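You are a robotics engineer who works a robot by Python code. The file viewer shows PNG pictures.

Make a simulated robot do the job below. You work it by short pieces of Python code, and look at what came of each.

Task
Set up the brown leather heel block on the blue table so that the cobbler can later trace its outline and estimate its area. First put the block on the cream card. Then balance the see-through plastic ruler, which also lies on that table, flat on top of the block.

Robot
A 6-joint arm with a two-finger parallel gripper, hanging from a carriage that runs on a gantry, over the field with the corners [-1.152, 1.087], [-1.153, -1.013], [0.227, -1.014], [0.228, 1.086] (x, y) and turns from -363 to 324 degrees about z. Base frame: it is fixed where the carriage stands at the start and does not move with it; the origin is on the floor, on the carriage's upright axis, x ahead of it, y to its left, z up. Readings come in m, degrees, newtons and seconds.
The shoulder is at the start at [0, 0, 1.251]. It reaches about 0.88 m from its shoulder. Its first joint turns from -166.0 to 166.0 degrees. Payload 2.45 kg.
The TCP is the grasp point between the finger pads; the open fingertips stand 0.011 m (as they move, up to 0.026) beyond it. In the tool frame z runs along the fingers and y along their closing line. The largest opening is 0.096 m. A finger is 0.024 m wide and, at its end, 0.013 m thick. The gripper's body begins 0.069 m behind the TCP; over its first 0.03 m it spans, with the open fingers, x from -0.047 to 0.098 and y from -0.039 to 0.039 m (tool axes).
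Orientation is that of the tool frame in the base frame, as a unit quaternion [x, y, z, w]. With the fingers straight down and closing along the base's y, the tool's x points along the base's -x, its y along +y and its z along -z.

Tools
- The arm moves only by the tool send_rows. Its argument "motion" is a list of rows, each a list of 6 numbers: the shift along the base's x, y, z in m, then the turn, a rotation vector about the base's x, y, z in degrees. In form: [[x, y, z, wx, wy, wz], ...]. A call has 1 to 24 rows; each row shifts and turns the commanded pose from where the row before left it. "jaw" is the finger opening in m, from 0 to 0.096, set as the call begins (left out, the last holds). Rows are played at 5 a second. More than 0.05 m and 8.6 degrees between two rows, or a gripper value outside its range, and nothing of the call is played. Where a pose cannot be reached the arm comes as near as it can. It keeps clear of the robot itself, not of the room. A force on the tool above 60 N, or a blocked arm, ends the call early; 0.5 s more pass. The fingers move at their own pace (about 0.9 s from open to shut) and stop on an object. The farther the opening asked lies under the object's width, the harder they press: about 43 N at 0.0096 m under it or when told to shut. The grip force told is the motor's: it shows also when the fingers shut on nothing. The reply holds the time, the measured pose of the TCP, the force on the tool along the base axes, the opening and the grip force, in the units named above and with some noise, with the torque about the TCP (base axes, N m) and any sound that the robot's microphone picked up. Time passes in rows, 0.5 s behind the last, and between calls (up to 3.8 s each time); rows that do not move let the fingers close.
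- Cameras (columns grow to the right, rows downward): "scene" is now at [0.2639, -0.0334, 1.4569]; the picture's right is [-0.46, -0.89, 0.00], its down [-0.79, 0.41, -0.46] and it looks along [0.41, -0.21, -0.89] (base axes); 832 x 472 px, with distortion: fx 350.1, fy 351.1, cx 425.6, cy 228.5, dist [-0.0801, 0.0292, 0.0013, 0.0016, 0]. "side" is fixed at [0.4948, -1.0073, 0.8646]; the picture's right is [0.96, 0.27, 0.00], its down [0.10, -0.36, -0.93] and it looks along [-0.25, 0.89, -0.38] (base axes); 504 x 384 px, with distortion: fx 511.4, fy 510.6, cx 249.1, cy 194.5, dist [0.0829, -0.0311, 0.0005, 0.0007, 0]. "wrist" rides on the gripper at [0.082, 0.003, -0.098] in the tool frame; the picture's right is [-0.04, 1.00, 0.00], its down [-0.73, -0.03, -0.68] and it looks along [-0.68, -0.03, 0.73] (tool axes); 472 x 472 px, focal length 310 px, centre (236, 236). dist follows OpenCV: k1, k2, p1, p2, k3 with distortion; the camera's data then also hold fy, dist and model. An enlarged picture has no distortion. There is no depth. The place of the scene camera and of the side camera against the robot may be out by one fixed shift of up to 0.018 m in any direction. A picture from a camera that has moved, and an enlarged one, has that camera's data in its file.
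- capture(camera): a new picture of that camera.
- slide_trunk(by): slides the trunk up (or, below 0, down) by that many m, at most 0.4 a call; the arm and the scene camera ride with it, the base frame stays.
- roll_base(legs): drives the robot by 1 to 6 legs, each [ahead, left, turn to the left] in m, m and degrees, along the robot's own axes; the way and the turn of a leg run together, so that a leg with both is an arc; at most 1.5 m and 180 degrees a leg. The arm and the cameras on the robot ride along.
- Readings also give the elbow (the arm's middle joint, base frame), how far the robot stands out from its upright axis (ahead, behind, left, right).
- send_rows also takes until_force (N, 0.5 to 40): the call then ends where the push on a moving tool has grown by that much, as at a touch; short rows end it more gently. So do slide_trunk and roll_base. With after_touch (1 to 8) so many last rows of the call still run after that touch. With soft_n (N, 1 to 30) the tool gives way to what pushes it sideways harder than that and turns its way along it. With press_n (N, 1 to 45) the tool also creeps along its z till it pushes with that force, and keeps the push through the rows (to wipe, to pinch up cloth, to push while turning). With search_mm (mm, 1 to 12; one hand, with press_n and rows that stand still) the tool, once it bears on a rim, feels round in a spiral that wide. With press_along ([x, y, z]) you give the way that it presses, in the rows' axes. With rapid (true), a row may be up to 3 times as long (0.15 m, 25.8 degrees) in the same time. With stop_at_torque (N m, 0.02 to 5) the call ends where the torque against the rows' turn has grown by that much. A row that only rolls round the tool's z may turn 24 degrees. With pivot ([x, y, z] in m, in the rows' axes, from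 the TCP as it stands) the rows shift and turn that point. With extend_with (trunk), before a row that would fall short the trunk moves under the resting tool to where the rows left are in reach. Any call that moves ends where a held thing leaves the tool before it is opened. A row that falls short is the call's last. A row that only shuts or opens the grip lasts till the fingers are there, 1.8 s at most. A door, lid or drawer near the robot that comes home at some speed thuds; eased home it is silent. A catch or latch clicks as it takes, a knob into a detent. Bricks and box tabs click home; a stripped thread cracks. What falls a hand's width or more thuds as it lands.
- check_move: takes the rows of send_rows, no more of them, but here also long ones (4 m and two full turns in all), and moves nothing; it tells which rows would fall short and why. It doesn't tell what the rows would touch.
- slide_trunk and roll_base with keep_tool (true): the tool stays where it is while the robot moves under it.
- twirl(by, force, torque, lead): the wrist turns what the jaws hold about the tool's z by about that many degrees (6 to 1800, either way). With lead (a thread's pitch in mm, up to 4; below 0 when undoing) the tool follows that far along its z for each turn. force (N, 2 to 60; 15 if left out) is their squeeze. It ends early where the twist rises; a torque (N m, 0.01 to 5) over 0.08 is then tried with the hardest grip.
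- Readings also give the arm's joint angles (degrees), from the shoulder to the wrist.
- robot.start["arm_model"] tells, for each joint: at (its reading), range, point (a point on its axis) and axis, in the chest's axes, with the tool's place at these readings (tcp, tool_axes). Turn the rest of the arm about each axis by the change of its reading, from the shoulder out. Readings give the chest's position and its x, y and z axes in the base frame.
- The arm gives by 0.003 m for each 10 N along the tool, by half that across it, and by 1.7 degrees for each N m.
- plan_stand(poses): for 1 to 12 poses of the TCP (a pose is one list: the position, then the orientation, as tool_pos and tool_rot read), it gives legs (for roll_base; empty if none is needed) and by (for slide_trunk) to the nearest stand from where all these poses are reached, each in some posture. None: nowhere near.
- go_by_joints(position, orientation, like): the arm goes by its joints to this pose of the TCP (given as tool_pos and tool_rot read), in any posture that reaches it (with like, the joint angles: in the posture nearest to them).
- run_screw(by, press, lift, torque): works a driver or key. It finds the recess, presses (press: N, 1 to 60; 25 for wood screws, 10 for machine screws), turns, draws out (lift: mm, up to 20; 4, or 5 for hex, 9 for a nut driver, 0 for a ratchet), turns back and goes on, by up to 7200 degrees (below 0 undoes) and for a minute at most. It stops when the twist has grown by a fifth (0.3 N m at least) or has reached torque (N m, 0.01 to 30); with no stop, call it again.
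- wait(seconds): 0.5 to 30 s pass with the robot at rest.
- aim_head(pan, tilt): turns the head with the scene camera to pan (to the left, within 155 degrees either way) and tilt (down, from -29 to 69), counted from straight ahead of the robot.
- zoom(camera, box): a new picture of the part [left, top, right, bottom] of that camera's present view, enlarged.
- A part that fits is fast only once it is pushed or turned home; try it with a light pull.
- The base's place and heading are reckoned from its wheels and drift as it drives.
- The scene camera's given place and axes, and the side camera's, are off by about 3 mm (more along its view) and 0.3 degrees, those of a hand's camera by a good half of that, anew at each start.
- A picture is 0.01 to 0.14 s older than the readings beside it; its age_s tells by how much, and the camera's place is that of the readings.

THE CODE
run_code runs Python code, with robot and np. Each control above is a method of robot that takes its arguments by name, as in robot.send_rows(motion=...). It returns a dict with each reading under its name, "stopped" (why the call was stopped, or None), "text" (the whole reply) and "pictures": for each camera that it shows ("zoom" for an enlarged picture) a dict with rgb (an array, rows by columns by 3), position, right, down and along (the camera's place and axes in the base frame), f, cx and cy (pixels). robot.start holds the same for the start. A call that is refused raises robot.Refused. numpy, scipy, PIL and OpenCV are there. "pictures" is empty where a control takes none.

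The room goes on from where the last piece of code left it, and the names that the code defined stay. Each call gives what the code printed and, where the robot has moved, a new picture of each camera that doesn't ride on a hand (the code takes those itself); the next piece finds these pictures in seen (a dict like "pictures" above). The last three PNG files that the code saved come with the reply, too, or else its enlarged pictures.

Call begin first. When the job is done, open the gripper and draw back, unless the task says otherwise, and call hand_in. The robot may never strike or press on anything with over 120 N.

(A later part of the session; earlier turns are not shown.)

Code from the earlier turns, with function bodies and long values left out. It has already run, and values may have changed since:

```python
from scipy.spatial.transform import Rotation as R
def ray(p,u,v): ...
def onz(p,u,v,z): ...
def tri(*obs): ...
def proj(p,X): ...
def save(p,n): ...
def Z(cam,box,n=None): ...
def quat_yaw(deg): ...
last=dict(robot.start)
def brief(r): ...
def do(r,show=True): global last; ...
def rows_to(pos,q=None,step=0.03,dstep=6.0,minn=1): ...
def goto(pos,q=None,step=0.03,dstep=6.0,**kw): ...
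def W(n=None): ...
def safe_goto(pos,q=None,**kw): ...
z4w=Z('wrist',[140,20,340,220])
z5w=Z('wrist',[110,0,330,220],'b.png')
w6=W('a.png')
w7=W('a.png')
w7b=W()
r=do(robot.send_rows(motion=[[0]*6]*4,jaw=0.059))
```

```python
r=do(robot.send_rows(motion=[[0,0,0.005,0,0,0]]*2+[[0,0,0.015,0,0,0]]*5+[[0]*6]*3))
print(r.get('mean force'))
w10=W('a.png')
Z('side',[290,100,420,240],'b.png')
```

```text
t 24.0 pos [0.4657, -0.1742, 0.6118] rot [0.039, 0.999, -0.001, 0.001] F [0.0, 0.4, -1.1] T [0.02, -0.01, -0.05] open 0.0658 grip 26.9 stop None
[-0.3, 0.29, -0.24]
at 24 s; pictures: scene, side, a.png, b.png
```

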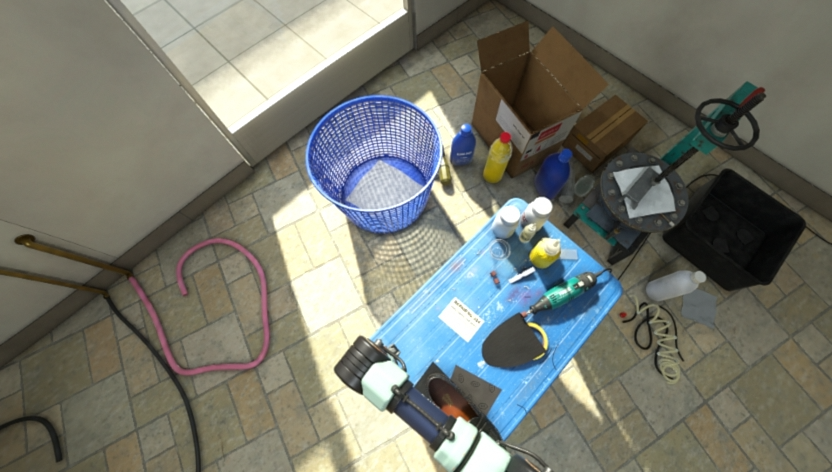

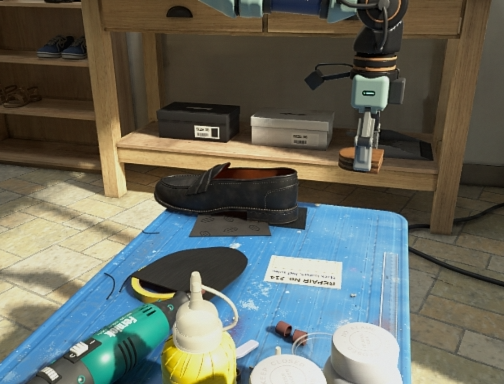

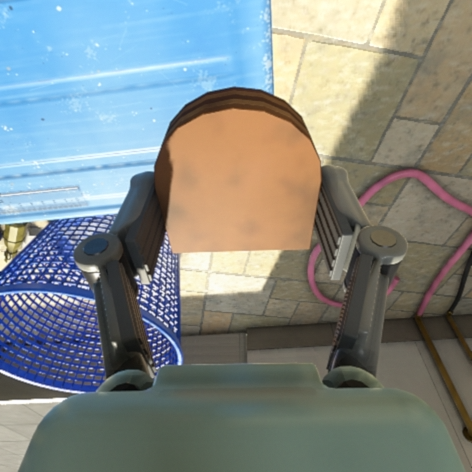

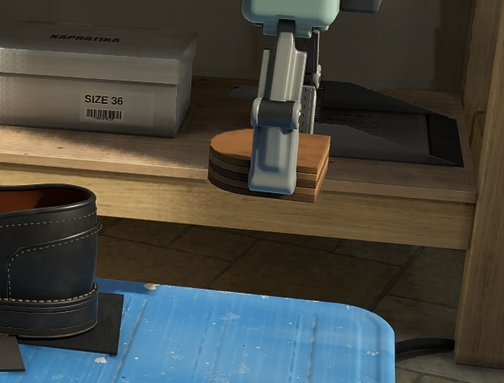

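```python
r=safe_goto([0.4128,-0.3912,0.612],quat_yaw(4.3),step=0.025)
r=do(robot.send_rows(motion=[[0,0,-0.0125,0,0,0]]*4+[[0]*6]*2))
w11=W('a.png')
s6=Z('side',[250,210,370,310],'b.png')
```

```text
t 26.4 pos [0.4118, -0.391, 0.6141] rot [-0.038, 0.999, 0.0, -0.002] F [-0.6, -0.2, -0.9] T [0.01, 0.0, 0.02] open 0.0658 grip 26.8 stop None
t 27.9 pos [0.411, -0.392, 0.5641] rot [-0.038, 0.999, 0.001, -0.002] F [0.0, 0.1, -0.4] T [0.02, 0.01, 0.02] open 0.0658 grip 26.9 stop None
at 28 s; pictures: scene, side, a.png, b.png
```

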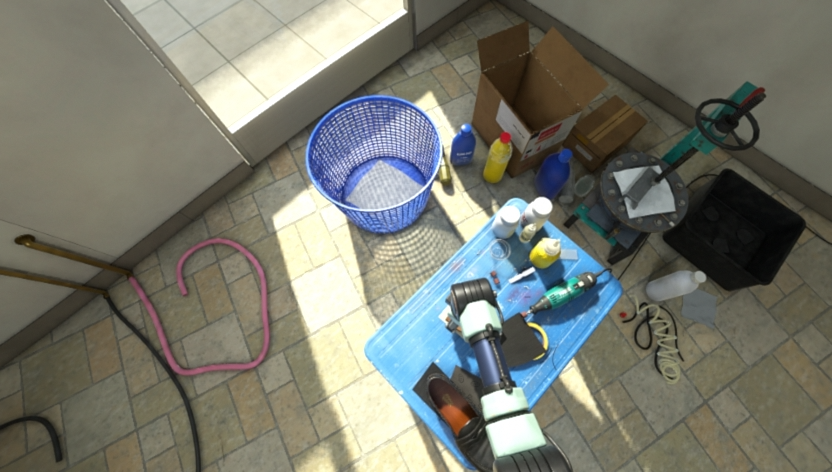

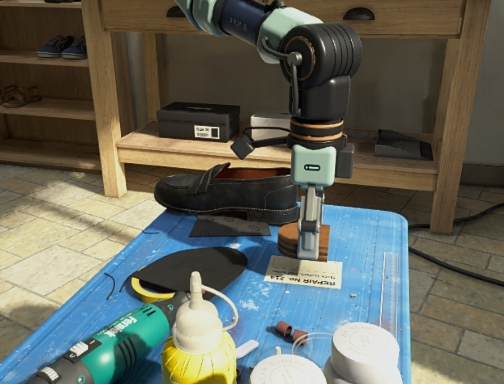

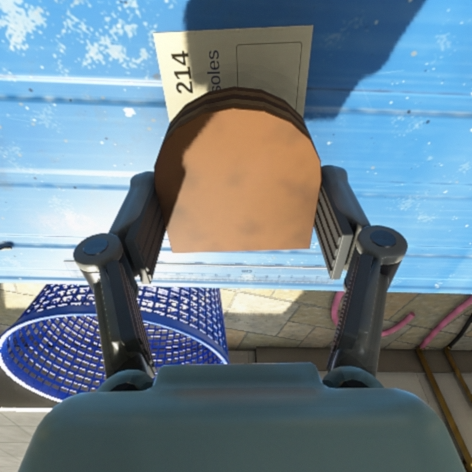

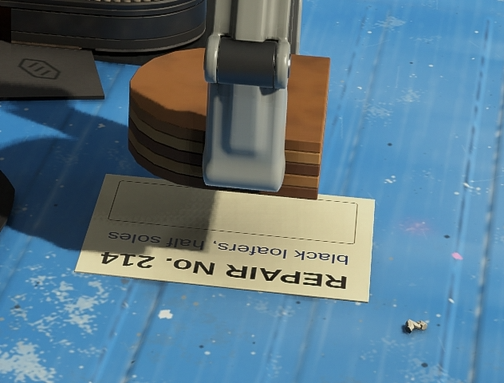

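```python
zc=Z('wrist',[130,10,340,270],'a.png')
def tool_frame(P,r=None):
    r=r or last
    return R.from_quat(r['tool_rot']).inv().apply(np.array(P)-np.array(r['tool_pos']))
tz=last['tool_pos'][2]
for zt in (0.500,0.503,0.505):
    P=[onz(w11,*a,zt) for a in [(153.5,32.5),(313,25.5),(169,122),(304,118)]]
    print(zt,np.array([tool_frame(p) for p in P]).round(4).tolist(),np.linalg.norm(P[0]-P[1]))
for dz in (0.005,0.007):
    P=[onz(w11,*a,tz-dz) for a in [(172,252),(309.5,248.5),(321,167),(155,172),(235,109)]]
    print(dz,np.array([tool_frame(p) for p in P]).round(4).tolist(),np.linalg.norm(P[0]-P[1]))
```

```text
0.5 [[0.0542, -0.0348, 0.0642], [0.054, 0.0359, 0.0644], [0.0137, -0.0354, 0.0641], [0.013, 0.0364, 0.0642]] 0.07074791177932754
0.503 [[0.0547, -0.0341, 0.0612], [0.0545, 0.0353, 0.0614], [0.0149, -0.0347, 0.0611], [0.0142, 0.0358, 0.0612]] 0.06944739869514874
0.505 [[0.055, -0.0337, 0.0592], [0.0548, 0.0349, 0.0594], [0.0158, -0.0343, 0.0591], [0.015, 0.0354, 0.0592]] 0.06858038997236289
0.005 [[-0.025, -0.0318, 0.0048], [-0.0254, 0.0337, 0.005], [0.0182, 0.0328, 0.0051], [0.0186, -0.0305, 0.005], [0.0412, 0.0012, 0.0052]] 0.06547094971283277
0.007 [[-0.0271, -0.0324, 0.0068], [-0.0274, 0.0343, 0.007], [0.017, 0.0334, 0.0071], [0.0174, -0.0311, 0.007], [0.0404, 0.0011, 0.0072]] 0.06672879696956349
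at 28 s; pictures: a.png
```

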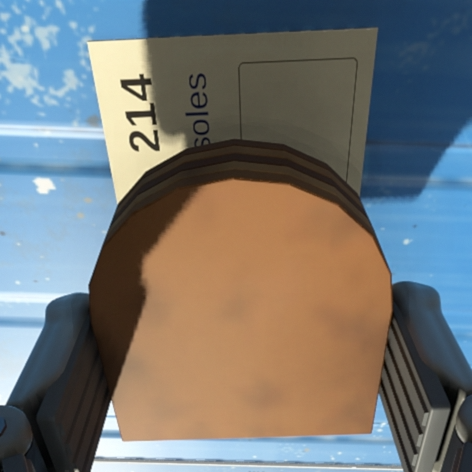

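```python
r=do(robot.send_rows(motion=[[0.0007,-0.0001,-0.009,0,0,0]]*3+[[0]*6]*2))
w12=W(); zc2=Z('wrist',[130,10,340,270],'a.png')
for zt in (0.500,0.503):
    pass
s7=Z('side',[250,220,360,304],'b.png')
```

```text
t 28.9 pos [0.4137, -0.3917, 0.5378] rot [-0.038, 0.999, 0.001, -0.002] F [0.3, -0.7, -0.7] T [-0.01, -0.03, -0.05] open 0.0658 grip 27.2 stop None
at 29 s; pictures: scene, side, a.png, b.png
```

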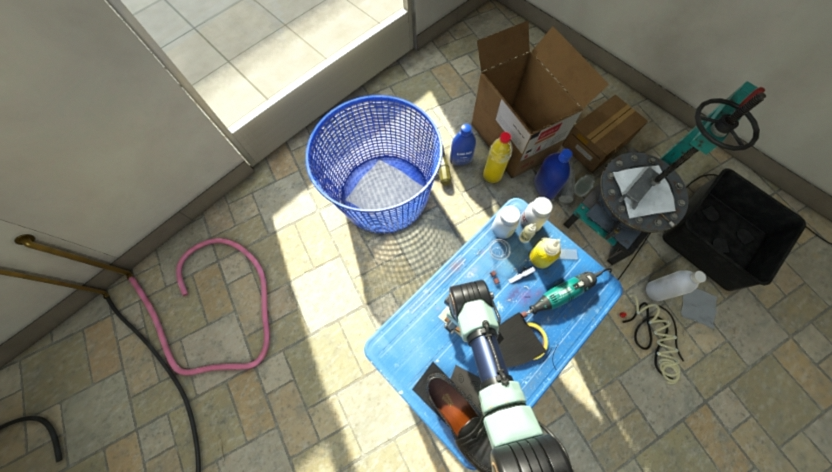

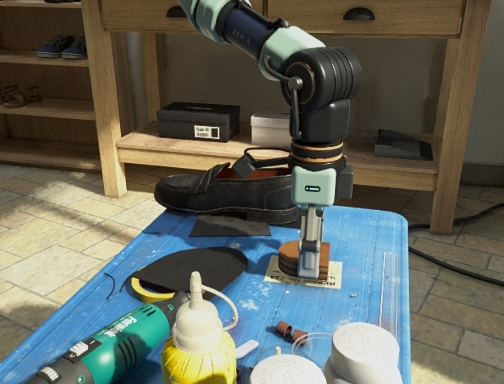

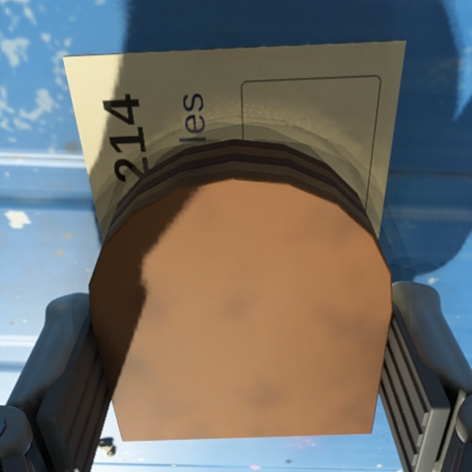

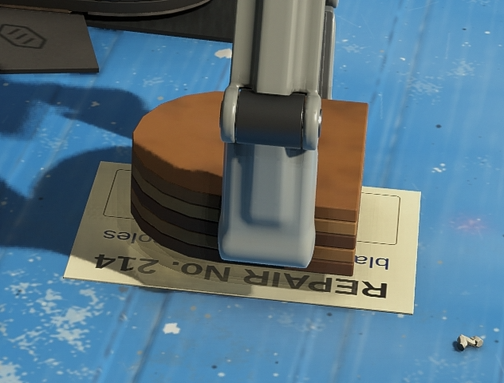

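```python
tz=last['tool_pos'][2]
for zt in (0.501,0.503):
    P=[onz(zc2,*a,zt) for a in [(63.5,56.5),(405.5,41),(101,240),(380,238)]]
    print(zt,np.array([tool_frame(p) for p in P]).round(4).tolist(),np.linalg.norm(P[0]-P[1]))
P=[onz(zc2,*a,tz-0.0065) for a in [(122,441),(372,433),(392,275),(89,287),(237,180)]]
print(np.array([tool_frame(p) for p in P]).round(4).tolist(),np.linalg.norm(P[0]-P[1]))
r=do(robot.send_rows(motion=[[0,0,-0.001,0,0,0]]*18,until_force=3))
print(r['text'])
zc3=Z('wrist',[130,10,340,270],'a.png')
s8=Z('side',[250,220,360,304],'b.png')
```

```text
0.501 [[0.0567, -0.0337, 0.037], [0.0566, 0.0364, 0.0371], [0.0163, -0.0343, 0.0368], [0.014, 0.0368, 0.0369]] 0.07017853764555114
0.503 [[0.057, -0.0332, 0.035], [0.0569, 0.0359, 0.0351], [0.0173, -0.0337, 0.0348], [0.015, 0.0363, 0.0349]] 0.06913885560635782
[[-0.026, -0.0318, 0.0063], [-0.0256, 0.0344, 0.0065], [0.0207, 0.0329, 0.0067], [0.0205, -0.0305, 0.0065], [0.0414, 0.0016, 0.0067]] 0.06625015935693708
t 31.3 pos [0.414, -0.3917, 0.5292] rot [-0.038, 0.999, 0.001, -0.001] F [-0.4, -0.5, 0.2] T [0.08, -0.02, 0.03] open 0.0658 grip 27.0 stop stopped in row 10: the force on the tool changed by as much as was asked; the commanded pose now lies on the row's line, as far along as the tool got
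clock: 31.3
tool_pos: [0.414, -0.3917, 0.5292]
tool_rot: [-0.038, 0.999, 0.001, -0.001]
ft_force: [-0.4, -0.5, 0.2]
wrist_torque: [0.08, -0.02, 0.03]
opening: 0.0658
finger_force: 27.0
joint angles: [32.8, 2.5, 0.0, 65.3, 0.0, -68.0, -37.1]
elbow: [0.1899, -0.2486, 0.8998]
joints allow a turn about the tool's z of: [210.0, -130.0]
trunk travel left (down, up): [-0.205, 0.397]
robot x, y, heading: [0.1487, -0.2212, 0.1]
stands out: [0.328, 0.095, 0.095, 0.227]
chest position: [0.1455, -0.2195, 1.2506]
chest axes: [[1.0, 0.0015, 0.0], [-0.0015, 1.0, 0.0], [0.0, 0.0, 1.0]]
head pan, tilt: [-45.0, 68.8]
stopped in row 10: the force on the tool changed by as much as was asked; the commanded pose now lies on the row's line, as far along as the tool got
at 31 s; pictures: scene, side, a.png, b.png
```

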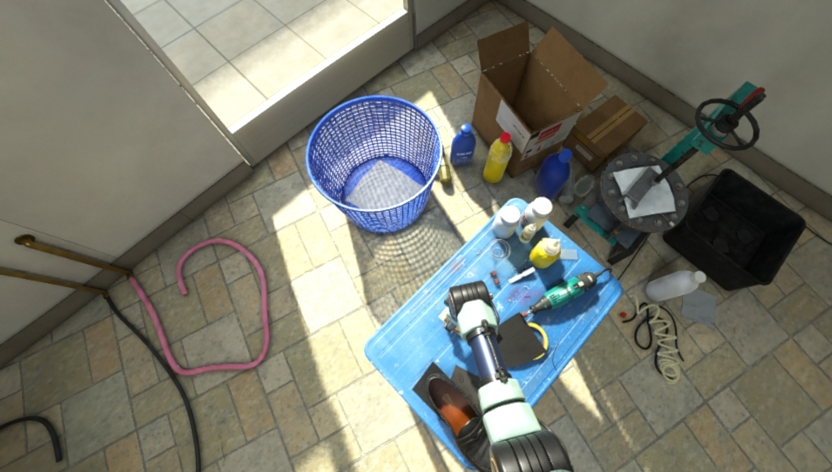

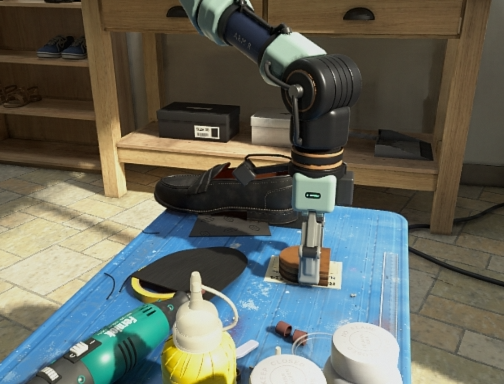

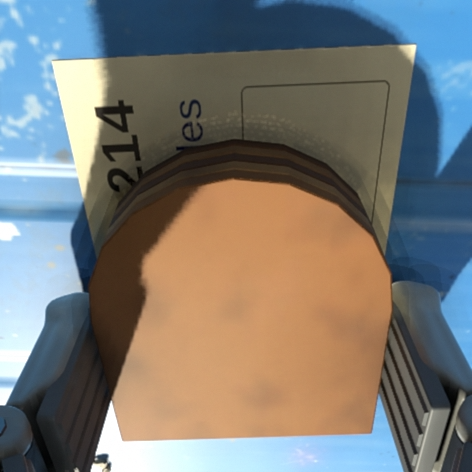

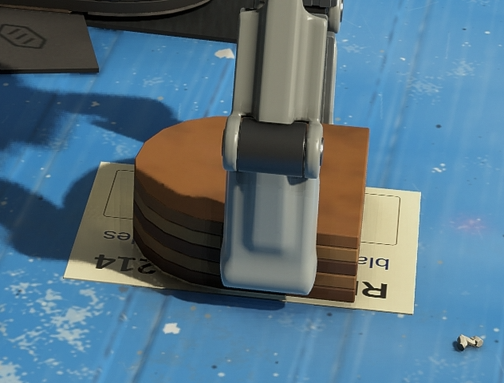

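```python
r=do(robot.send_rows(motion=[[0,0,-0.0005,0,0,0]]+[[0]*6]*4)); print(r.get('mean force'))
if r['mean force'][2]<0.8:
    r=do(robot.send_rows(motion=[[0,0,-0.0005,0,0,0]]+[[0]*6]*4)); print(r.get('mean force'))
```

```text
t 32.8 pos [0.414, -0.3917, 0.5292] rot [-0.038, 0.999, 0.001, -0.001] F [-0.1, -0.5, 0.1] T [0.04, -0.04, -0.01] open 0.0658 grip 26.2 stop None
[-0.02, -0.02, 0.15]
t 33.9 pos [0.4145, -0.3919, 0.528] rot [-0.038, 0.999, 0.001, -0.002] F [0.3, 0.6, 0.4] T [0.03, -0.02, 0.02] open 0.0658 grip 27.0 stop None
[-0.28, 0.7, 0.4]
at 34 s; pictures: scene, side
```

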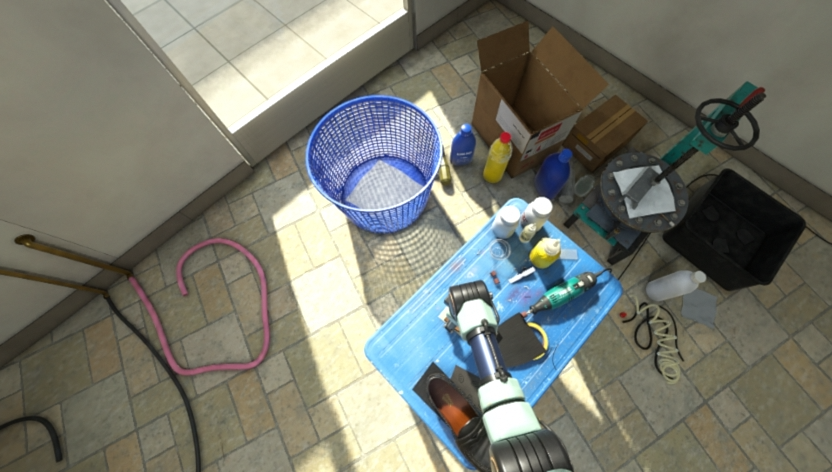

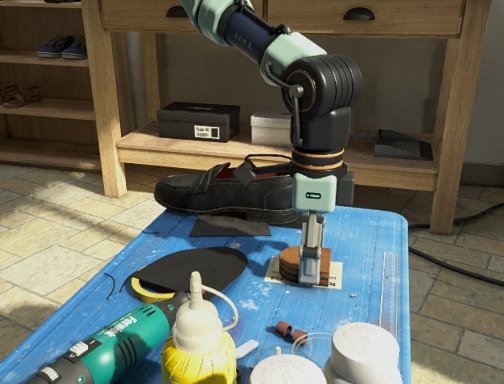

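```python
r=do(robot.send_rows(motion=[[0,0,-0.0006,0,0,0]]+[[0]*6]*4)); print(r.get('mean force'))
zc4=Z('wrist',[130,10,340,270],'a.png')
s9=Z('side',[250,220,360,304],'b.png')
```

```text
t 35.0 pos [0.4145, -0.3919, 0.528] rot [-0.038, 0.999, 0.001, -0.002] F [-0.6, -0.1, 0.1] T [-0.03, -0.01, 0.03] open 0.0658 grip 27.2 stop None
[-0.17, -0.04, 0.36]
at 35 s; pictures: scene, side, a.png, b.png
```

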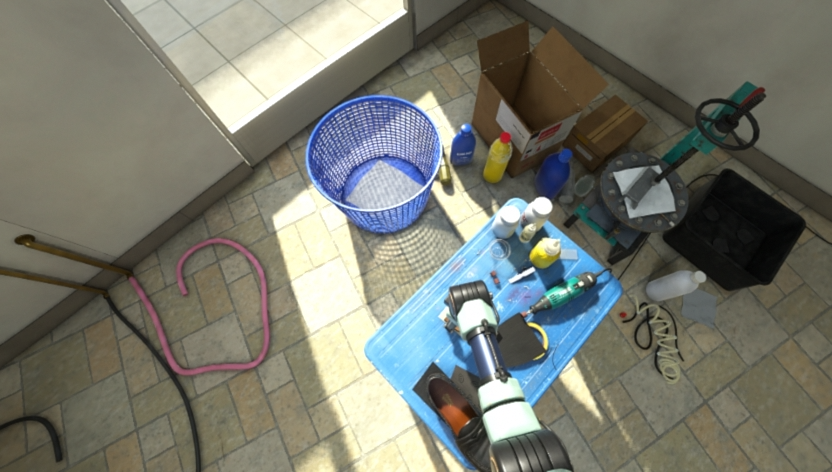

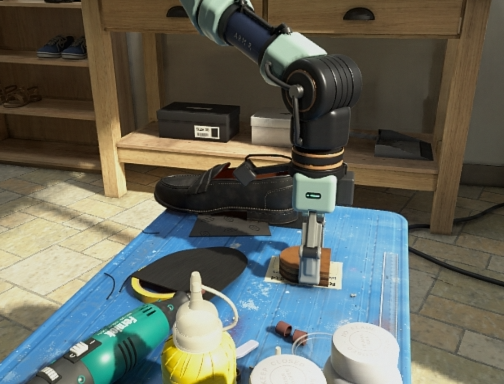

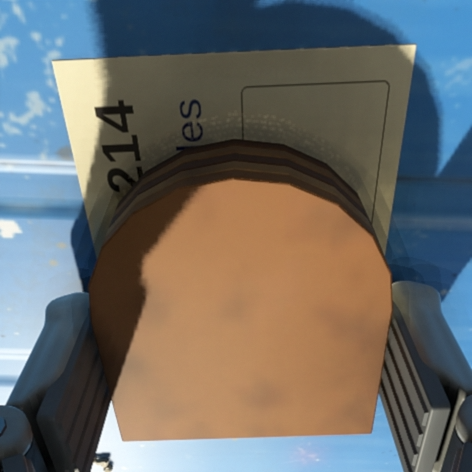

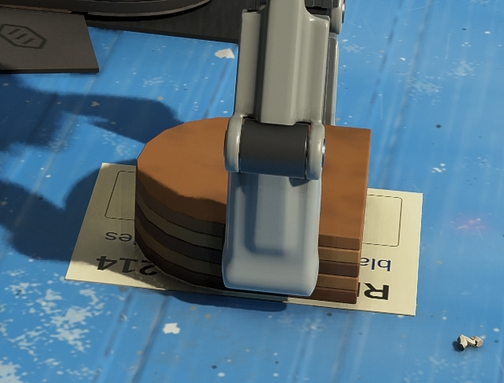

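```python
r=do(robot.send_rows(motion=[[0]*6]*3,jaw=0.074))
r=do(robot.send_rows(motion=[[0]*6]*2,jaw=0.09))
r=do(robot.send_rows(motion=[[0,0,0.01,0,0,0]]*3+[[0,0,0.02,0,0,0]]*3+[[0]*6]*2))
w13=W('c.png'); zc5=Z('wrist',[140,0,340,200],'a.png')
s10=Z('side',[250,220,360,304],'b.png')
```

```text
t 36.0 pos [0.4158, -0.3928, 0.5279] rot [-0.038, 0.999, 0.001, -0.001] F [-0.2, -0.3, 0.6] T [0.01, 0.0, -0.02] open 0.0739 grip 0.0 stop None
t 36.8 pos [0.4157, -0.3928, 0.5278] rot [-0.038, 0.999, 0.001, -0.002] F [-0.2, 0.1, -0.3] T [-0.02, 0.0, 0.0] open 0.09 grip 0.1 stop None
t 38.5 pos [0.4136, -0.391, 0.6173] rot [-0.038, 0.999, 0.001, -0.001] F [-0.1, 0.5, -1.4] T [0.02, 0.02, 0.01] open 0.09 grip 0.0 stop None
at 39 s; pictures: scene, side, c.png, a.png, b.png
```

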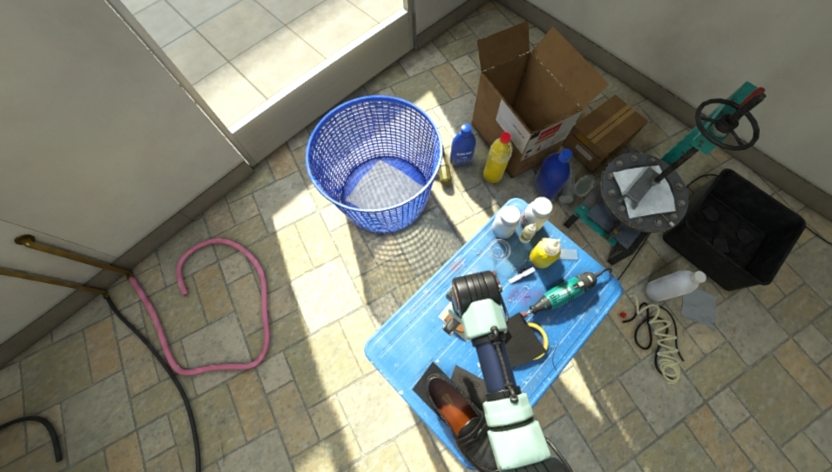

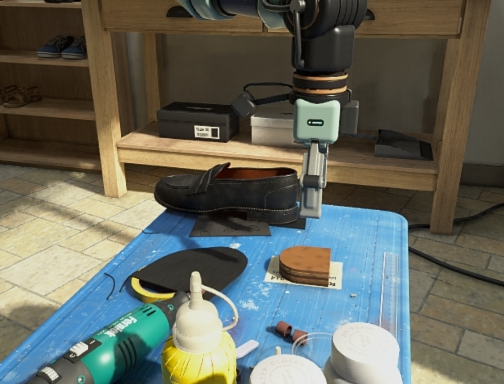

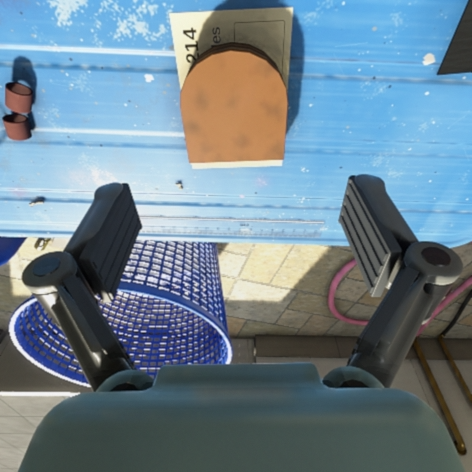

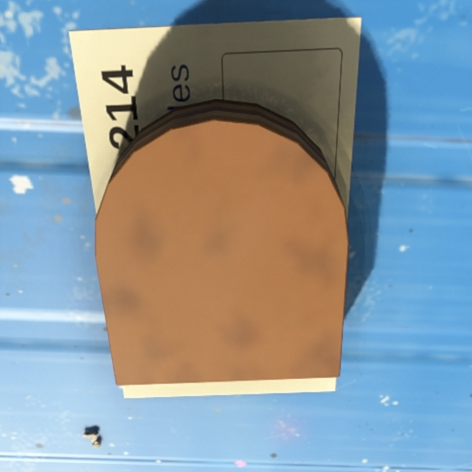

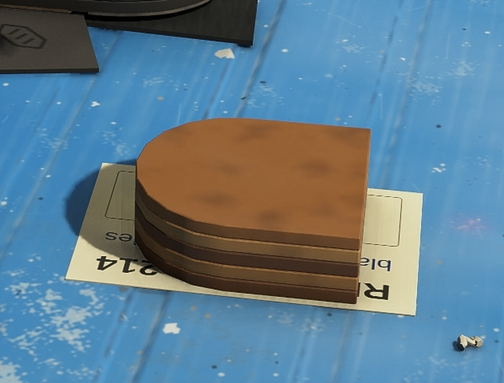

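```python
r=do(robot.slide_trunk(by=-0.09,keep_tool=True))
print(r['text'])
r=safe_goto([0.50,-0.413,0.62],quat_yaw(0),step=0.02)
r=do(robot.send_rows(motion=[[0]*6]*2,jaw=0.096))
w14=W('a.png'); zr1=Z('wrist',[50,60,230,240],'b.png'); zr2=Z('wrist',[240,60,420,240],'c.png')
```

```text
t 40.5 pos [0.4137, -0.3907, 0.6183] rot [-0.038, 0.999, 0.001, -0.001] F [-0.1, -0.3, -0.7] T [0.02, 0.03, -0.01] open 0.09 grip 0.0 stop None
clock: 40.5
tool_pos: [0.4137, -0.3907, 0.6183]
tool_rot: [-0.038, 0.999, 0.001, -0.001]
ft_force: [-0.1, -0.3, -0.7]
wrist_torque: [0.02, 0.03, -0.01]
opening: 0.09
finger_force: 0.0
joint angles: [32.8, -3.6, 0.0, 106.9, 0.0, -103.4, -37.1]
elbow: [0.1569, -0.2275, 0.8043]
trunk travel left (down, up): [-0.115, 0.487]
robot x, y, heading: [0.1486, -0.2212, 0.1]
stands out: [0.328, 0.095, 0.095, 0.239]
chest position: [0.1455, -0.2188, 1.161]
chest axes: [[1.0, 0.0015, 0.0], [-0.0015, 1.0, 0.0], [0.0, 0.0, 1.0]]
head pan, tilt: [-45.0, 68.8]
t 42.0 pos [0.5005, -0.413, 0.6186] rot [0.001, 1.0, 0.001, -0.004] F [-0.5, 0.1, 0.5] T [0.02, 0.0, 0.02] open 0.09 grip 0.1 stop None
t 42.7 pos [0.5001, -0.4128, 0.6186] rot [0.001, 1.0, -0.001, 0.0] F [0.6, 0.1, 0.2] T [0.02, -0.04, -0.01] open 0.0962 grip 0.0 stop None
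at 43 s; pictures: scene, side, a.png, b.png, c.png
```

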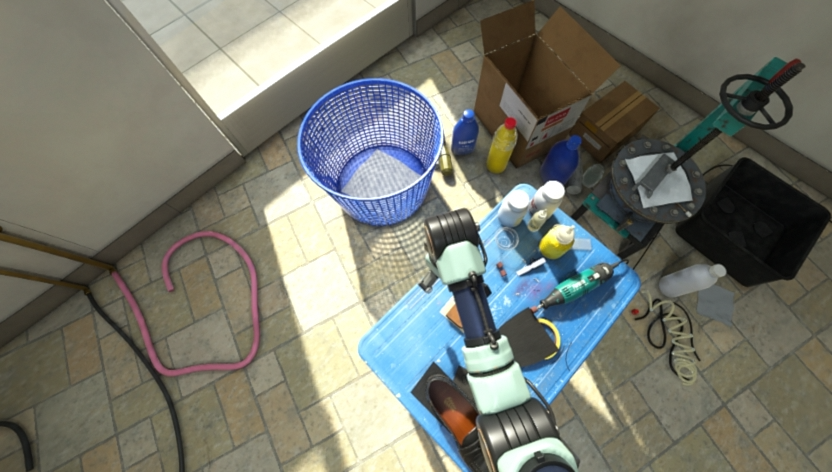

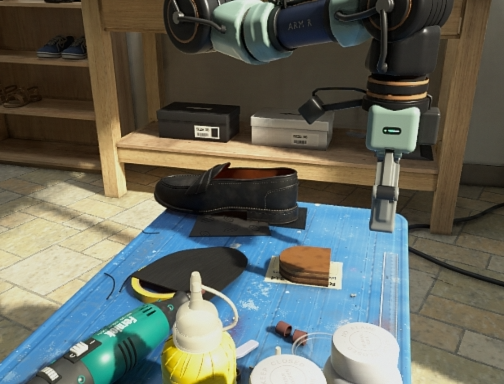

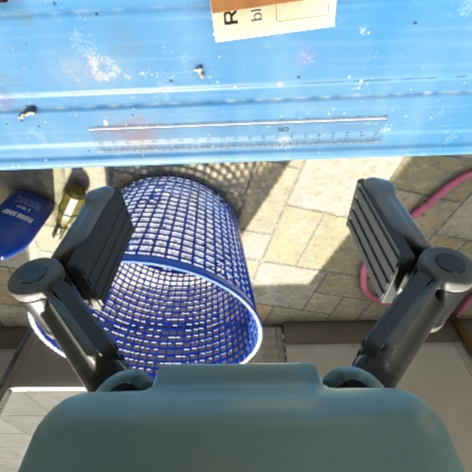

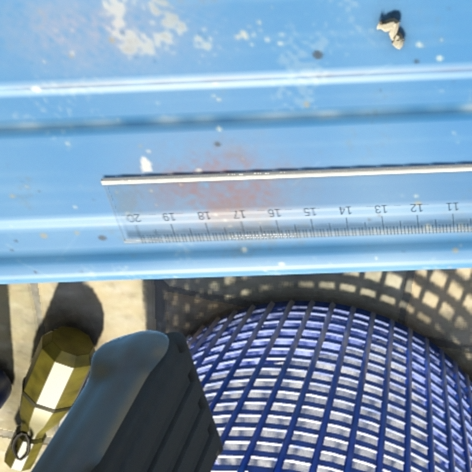

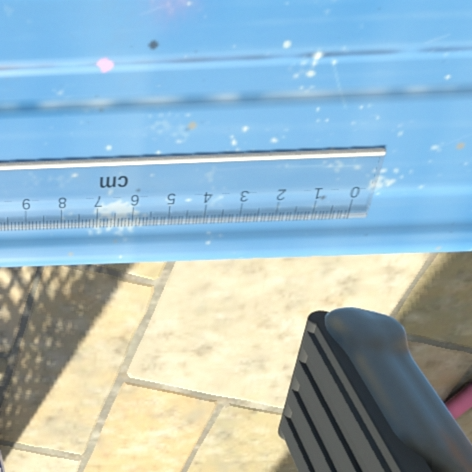

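```python
for zt in (0.503,0.505):
    P=np.array([onz(zr1,101,180,zt),onz(zr1,124,244,zt),onz(zr2,385,149,zt),onz(zr2,366,217,zt)])
    print(zt,P.round(4).tolist(),np.linalg.norm(P[0]-P[2]))
    print(' 0..20',np.linalg.norm(onz(zr1,139,234,zt)-onz(zr2,350,208,zt)),'edge',onz(zr1,100,280,zt),onz(zr2,400,253,zt))
Z('side',[370,240,420,278],'a.png')
Z('wrist',[340,95,410,165],'b.png')
Z('wrist',[70,105,140,175],'c.png')
```

```text
0.503 [[0.5107, -0.5174, 0.503], [0.5297, -0.5177, 0.503], [0.5104, -0.3074, 0.503], [0.5296, -0.3072, 0.503]] 0.20995959505618755
 0..20 0.19996779439998166 edge [ 0.541  -0.5289  0.503 ] [ 0.5412 -0.2943  0.503 ]
0.505 [[0.5098, -0.5163, 0.505], [0.5287, -0.5167, 0.505], [0.5096, -0.3083, 0.505], [0.5286, -0.3081, 0.505]] 0.2079964384871722
 0..20 0.19809806280203882 edge [ 0.5399 -0.5278  0.505 ] [ 0.5401 -0.2954  0.505 ]
at 43 s; pictures: a.png, b.png, c.png
```

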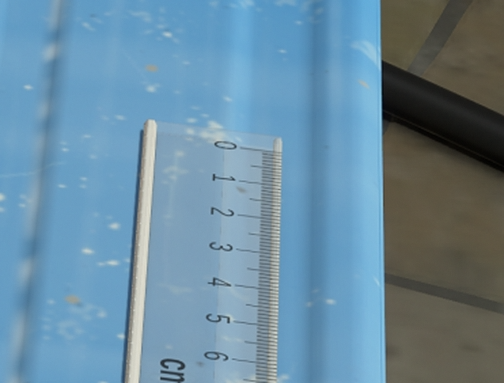

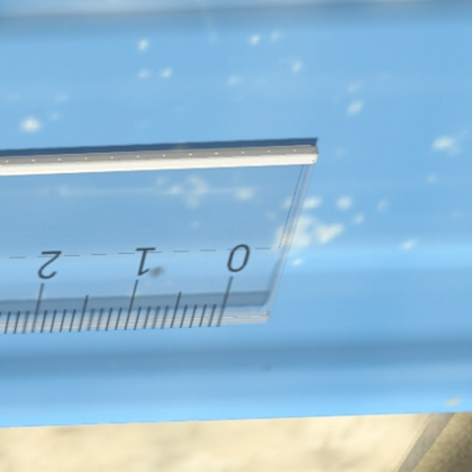

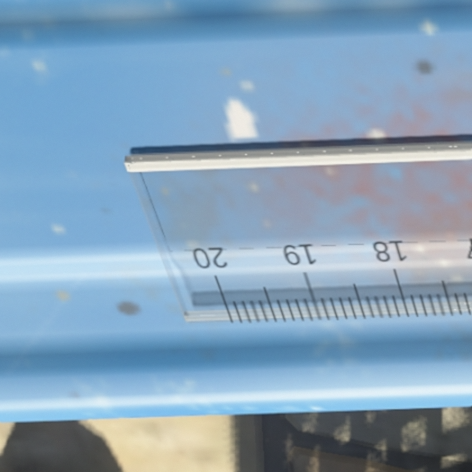

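```python
r=safe_goto([0.52,-0.4125,0.62],quat_yaw(-90),step=0.02,dstep=6)
r=do(robot.send_rows(motion=[[0]*6]*3,jaw=0.032))
r=goto([0.52,-0.4125,0.57],quat_yaw(-90),step=0.0125)
r=do(robot.wait(seconds=0.5))
print(r['text'])
w15=W('a.png'); zr3=Z('wrist',[130,0,340,210],'b.png')
Z('side',[330,190,450,340],'c.png')
```

```text
t 46.1 pos [0.5191, -0.4124, 0.6207] rot [0.709, 0.705, 0.001, 0.002] F [0.3, 0.3, 0.7] T [0.01, -0.01, 0.0] open 0.0962 grip 0.1 stop None
t 47.4 pos [0.519, -0.4124, 0.6206] rot [0.707, 0.708, 0.001, 0.001] F [-0.2, 0.4, 0.1] T [0.01, -0.01, 0.0] open 0.0317 grip 0.2 stop None
t 48.9 pos [0.5202, -0.4126, 0.5694] rot [0.707, 0.708, 0.001, 0.001] F [0.1, 0.1, 0.2] T [-0.02, 0.01, -0.02] open 0.0317 grip 0.0 stop None
t 49.4 pos [0.5201, -0.4126, 0.5695] rot [0.707, 0.708, 0.001, 0.001] F [0.0, 0.1, 0.2] T [0.02, -0.02, 0.01] open 0.0317 grip 0.1 stop None
clock: 49.4
tool_pos: [0.5201, -0.4126, 0.5695]
tool_rot: [0.707, 0.708, 0.001, 0.001]
ft_force: [0.0, 0.1, 0.2]
mean force: [0.18, -0.28, -0.08]
wrist_torque: [0.02, -0.02, 0.01]
opening: 0.0317
finger_force: 0.1
joint angles: [27.5, 13.2, 0.0, 77.4, 0.1, -90.4, 62.5]
elbow: [0.2496, -0.272, 0.8261]
trunk travel left (down, up): [-0.115, 0.487]
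robot x, y, heading: [0.1486, -0.2212, 0.1]
stands out: [0.424, 0.094, 0.094, 0.245]
chest position: [0.1455, -0.2188, 1.1611]
chest axes: [[1.0, 0.0015, 0.0], [-0.0015, 1.0, 0.0], [0.0, 0.0, 1.0]]
head pan, tilt: [-45.0, 68.8]
at 49 s; pictures: scene, side, a.png, b.png, c.png
```

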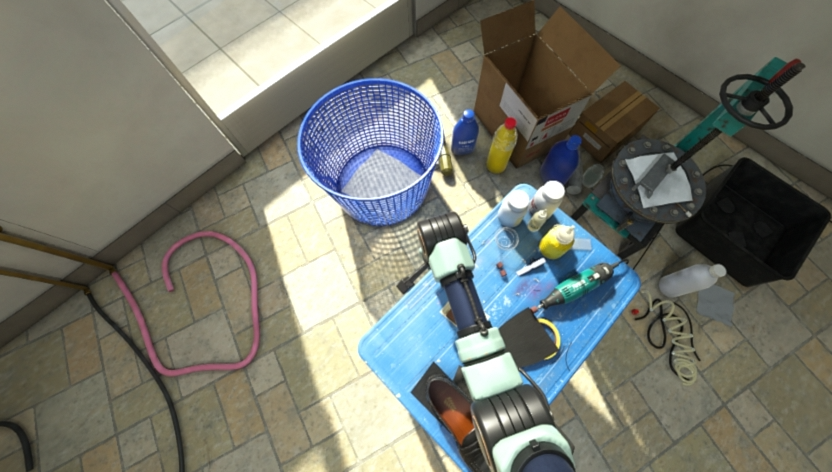

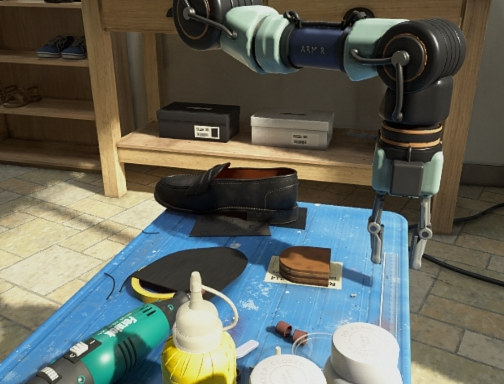

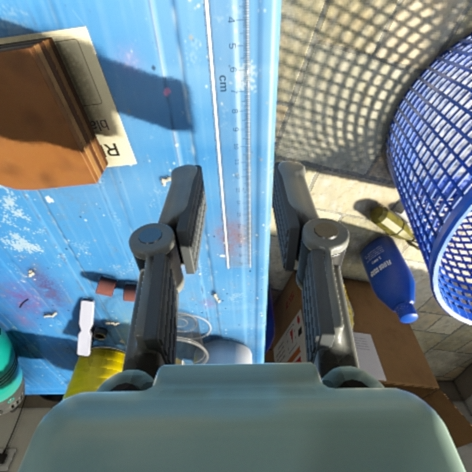

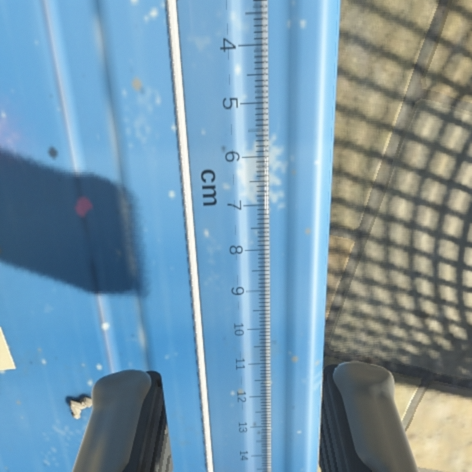

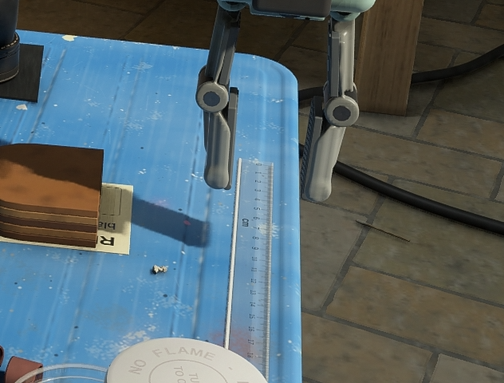

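```python
for zt in (0.502,0.504):
    print(zt)
    for n,a in [('L4',(170,45)),('R4',(268,45)),('L10',(196,329)),('R10',(271,329)),('m4',(255,45)),('m10',(258,329))]:
        print(n,tool_frame(onz(zr3,*a,zt)))
    print('end',tool_frame(onz(w15,226.5,269,zt)),tool_frame(onz(w15,252,268,zt)))
# finger inner tip corners, assuming a tip 0.025 beyond the TCP
tz=last['tool_pos'][2]
print(tool_frame(onz(zr3,160,373,tz-0.024)),tool_frame(onz(zr3,326,366,tz-0.024)))
```

```text
0.502
L4 [ 0.0599 -0.0109  0.0675]
R4 [0.0591 0.0085 0.0675]
L10 [-0.0005 -0.0106  0.0675]
R10 [-0.0013  0.0086  0.0675]
m4 [0.0592 0.0059 0.0675]
m10 [-0.0011  0.0053  0.0675]
end [-0.1072 -0.0118  0.0675] [-0.1069  0.0089  0.0675]
0.504
L4 [ 0.0601 -0.0107  0.0655]
R4 [0.0594 0.0084 0.0655]
L10 [ 0.0005 -0.0104  0.0655]
R10 [-0.0002  0.0085  0.0655]
m4 [0.0595 0.0059 0.0655]
m10 [-0.0001  0.0052  0.0655]
end [-0.1049 -0.0116  0.0655] [-0.1046  0.0088  0.0655]
[ 0.0122 -0.0148  0.024 ] [0.0124 0.018  0.0241]
at 49 s; pictures: none, as the robot has not moved
```

```python
r=do(robot.send_rows(motion=[[-0.0007,0,-0.011,0,0,0]]*3+[[0]*6]*3))
print(r.get('mean force'))
zr4=Z('wrist',[160,70,320,230],'a.png')
Z('side',[360,250,440,311],'b.png')
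for zt in (0.503,):
    pass
```

```text
t 50.6 pos [0.5187, -0.4125, 0.5365] rot [0.707, 0.708, 0.001, 0.001] F [-0.8, -0.1, 0.3] T [-0.03, -0.03, -0.02] open 0.0317 grip 0.0 stop None
[0.0, 0.01, -0.48]
at 51 s; pictures: scene, side, a.png, b.png
```

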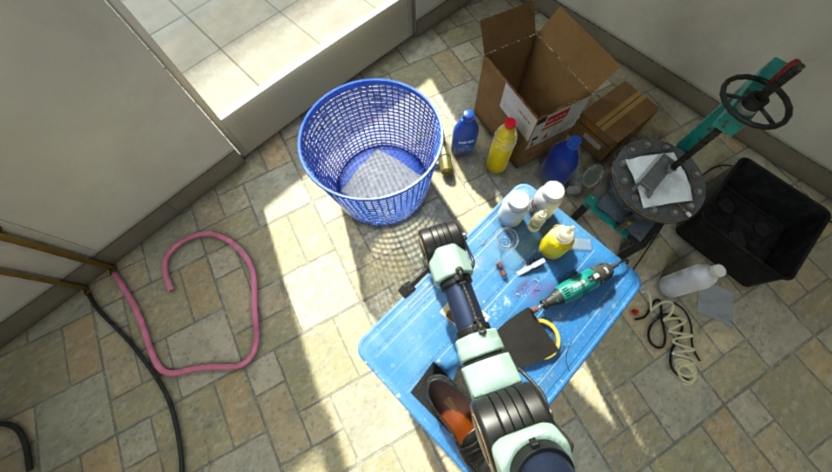

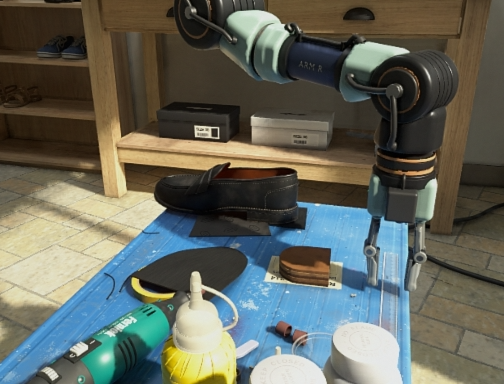

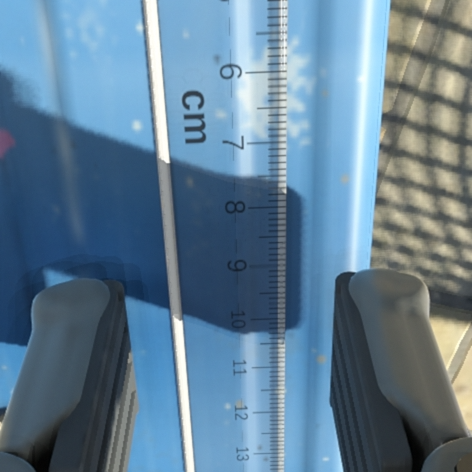

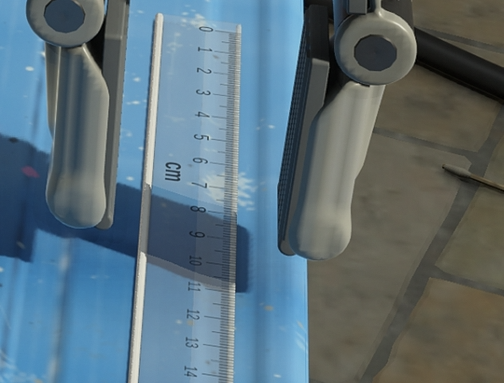

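```python
r=do(robot.send_rows(motion=[[0]*6]*2,jaw=0.027))
r=do(robot.send_rows(motion=[[0,0,-0.001,0,0,0]]*15,until_force=3))
r=do(robot.wait(seconds=0.6));print(r.get('mean force'))
zr5=Z('wrist',[160,70,320,230],'a.png')
Z('side',[360,250,440,311],'b.png')
```

```text
t 51.4 pos [0.5185, -0.4124, 0.5364] rot [0.707, 0.708, 0.001, 0.001] F [1.1, 0.0, -0.2] T [-0.01, -0.01, 0.04] open 0.0265 grip 0.1 stop None
t 54.5 pos [0.5186, -0.4126, 0.5268] rot [0.707, 0.708, 0.001, 0.001] F [0.2, -0.2, -0.7] T [0.03, 0.02, -0.04] open 0.0265 grip 0.0 stop stopped in row 13: the force on the tool changed by as much as was asked; the commanded pose now lies on the row's line, as far along as the tool got
t 55.1 pos [0.5186, -0.4126, 0.5268] rot [0.707, 0.708, 0.001, 0.001] F [0.1, 1.3, -0.6] T [0.02, 0.02, 0.0] open 0.0265 grip 0.1 stop None
[0.11, 0.12, 0.04]
at 55 s; pictures: scene, side, a.png, b.png
```

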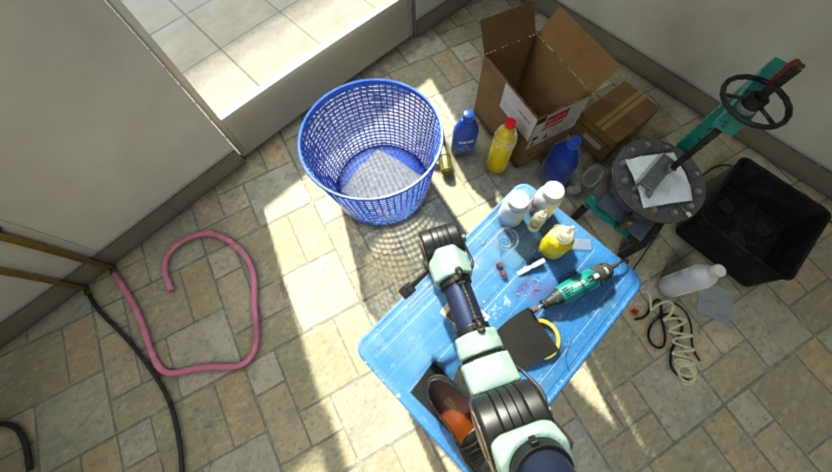

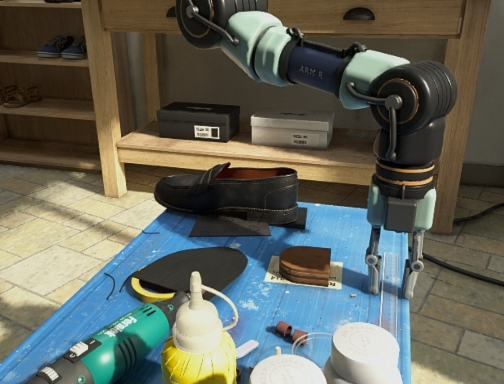

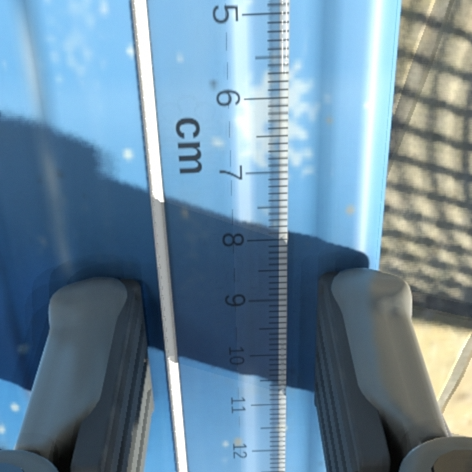

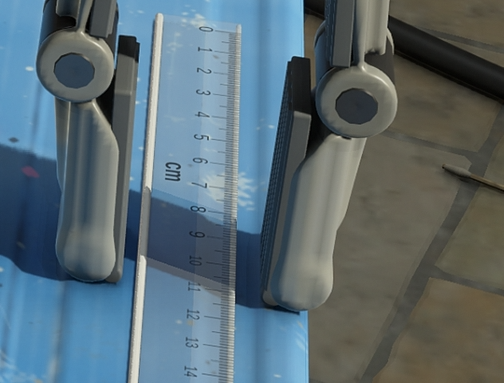

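```python
r=do(robot.send_rows(motion=[[0]*6]*5,press_n=2));print(r.get('mean force'))
r=do(robot.send_rows(motion=[[0]*6]*5,jaw=0.013));print(r.get('mean force'))
print(r['text'])
zr6=Z('wrist',[160,70,320,230],'a.png')
Z('side',[360,250,440,311],'b.png')
```

```text
t 56.3 pos [0.5187, -0.4126, 0.5267] rot [0.707, 0.708, 0.001, 0.001] F [-0.5, 1.2, 2.6] T [0.02, 0.08, 0.0] open 0.0272 grip 0.2 stop None
[0.0, 0.44, 1.96]
t 57.9 pos [0.5195, -0.4135, 0.5274] rot [0.706, 0.708, 0.0, 0.0] F [0.0, 0.6, 5.5] T [0.03, 0.02, -0.03] open 0.0132 grip 0.1 stop None
[-0.49, -0.06, 4.43]
clock: 57.9
tool_pos: [0.5195, -0.4135, 0.5274]
tool_rot: [0.706, 0.708, 0.0, 0.0]
ft_force: [0.0, 0.6, 5.5]
mean force: [-0.49, -0.06, 4.43]
wrist_torque: [0.03, 0.02, -0.03]
opening: 0.0132
finger_force: 0.1
joint angles: [27.5, 14.5, 0.0, 67.5, 0.0, -81.9, 62.5]
elbow: [0.2569, -0.279, 0.8278]
joints allow a turn about the tool's z of: [110.0, -230.0]
trunk travel left (down, up): [-0.115, 0.487]
robot x, y, heading: [0.1486, -0.2212, 0.1]
stands out: [0.423, 0.094, 0.094, 0.245]
chest position: [0.1457, -0.219, 1.1611]
chest axes: [[1.0, 0.0015, 0.0001], [-0.0015, 1.0, -0.0001], [-0.0001, 0.0001, 1.0]]
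head pan, tilt: [-45.0, 68.8]
at 58 s; pictures: scene, side, a.png, b.png
```

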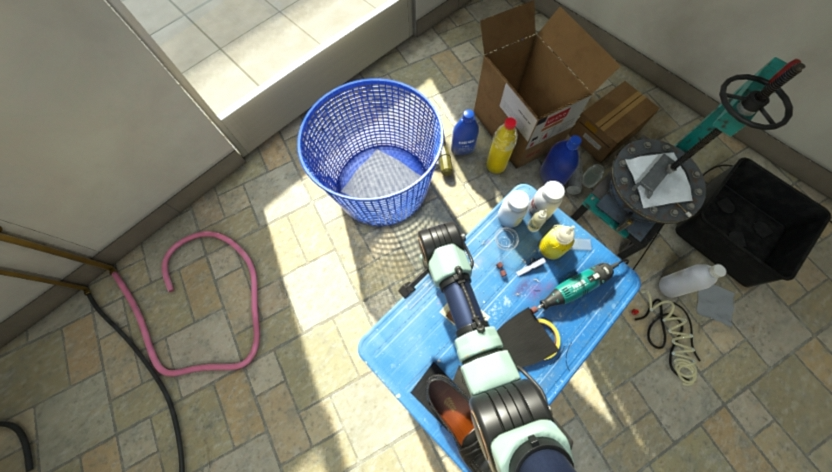

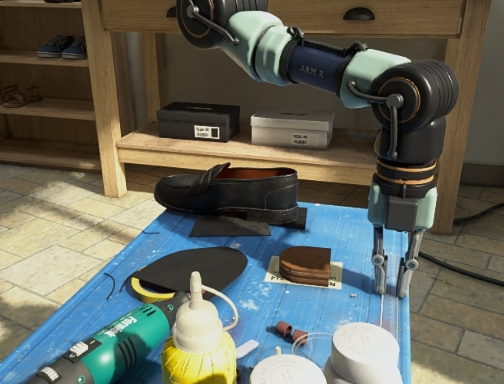

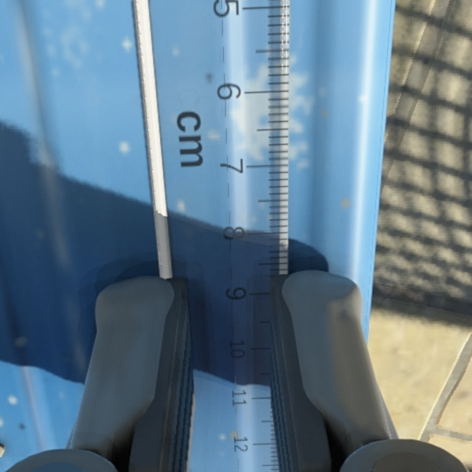

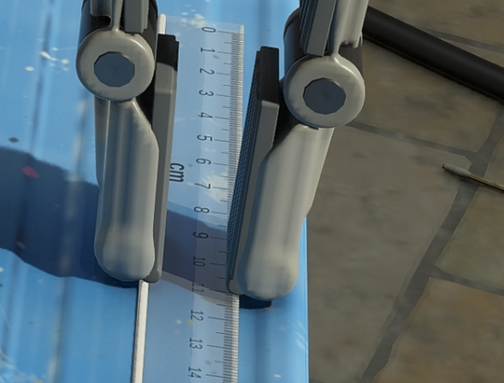

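```python
Z('side',[370,275,420,313],'c.png')
r=do(robot.send_rows(motion=[[0,0,0.004,0,0,0]]*2+[[0]*6]*2));print(r.get('mean force'))
r=do(robot.send_rows(motion=[[0]*6]*2,jaw=0.027))
zr7=Z('wrist',[195,125,285,215],'a.png')
sf=Z('side',[366,268,422,311],'b.png')
```

```text
t 58.8 pos [0.5164, -0.4122, 0.5343] rot [0.706, 0.708, 0.0, 0.0] F [0.4, 0.1, -0.6] T [0.03, -0.04, 0.01] open 0.0132 grip 0.0 stop None
[0.0, -0.1, 0.17]
t 59.6 pos [0.5165, -0.4123, 0.5344] rot [0.706, 0.708, 0.0, 0.0] F [0.3, 0.2, 0.8] T [-0.01, -0.02, 0.01] open 0.0272 grip 0.1 stop None
at 60 s; pictures: scene, side, c.png, a.png, b.png
```

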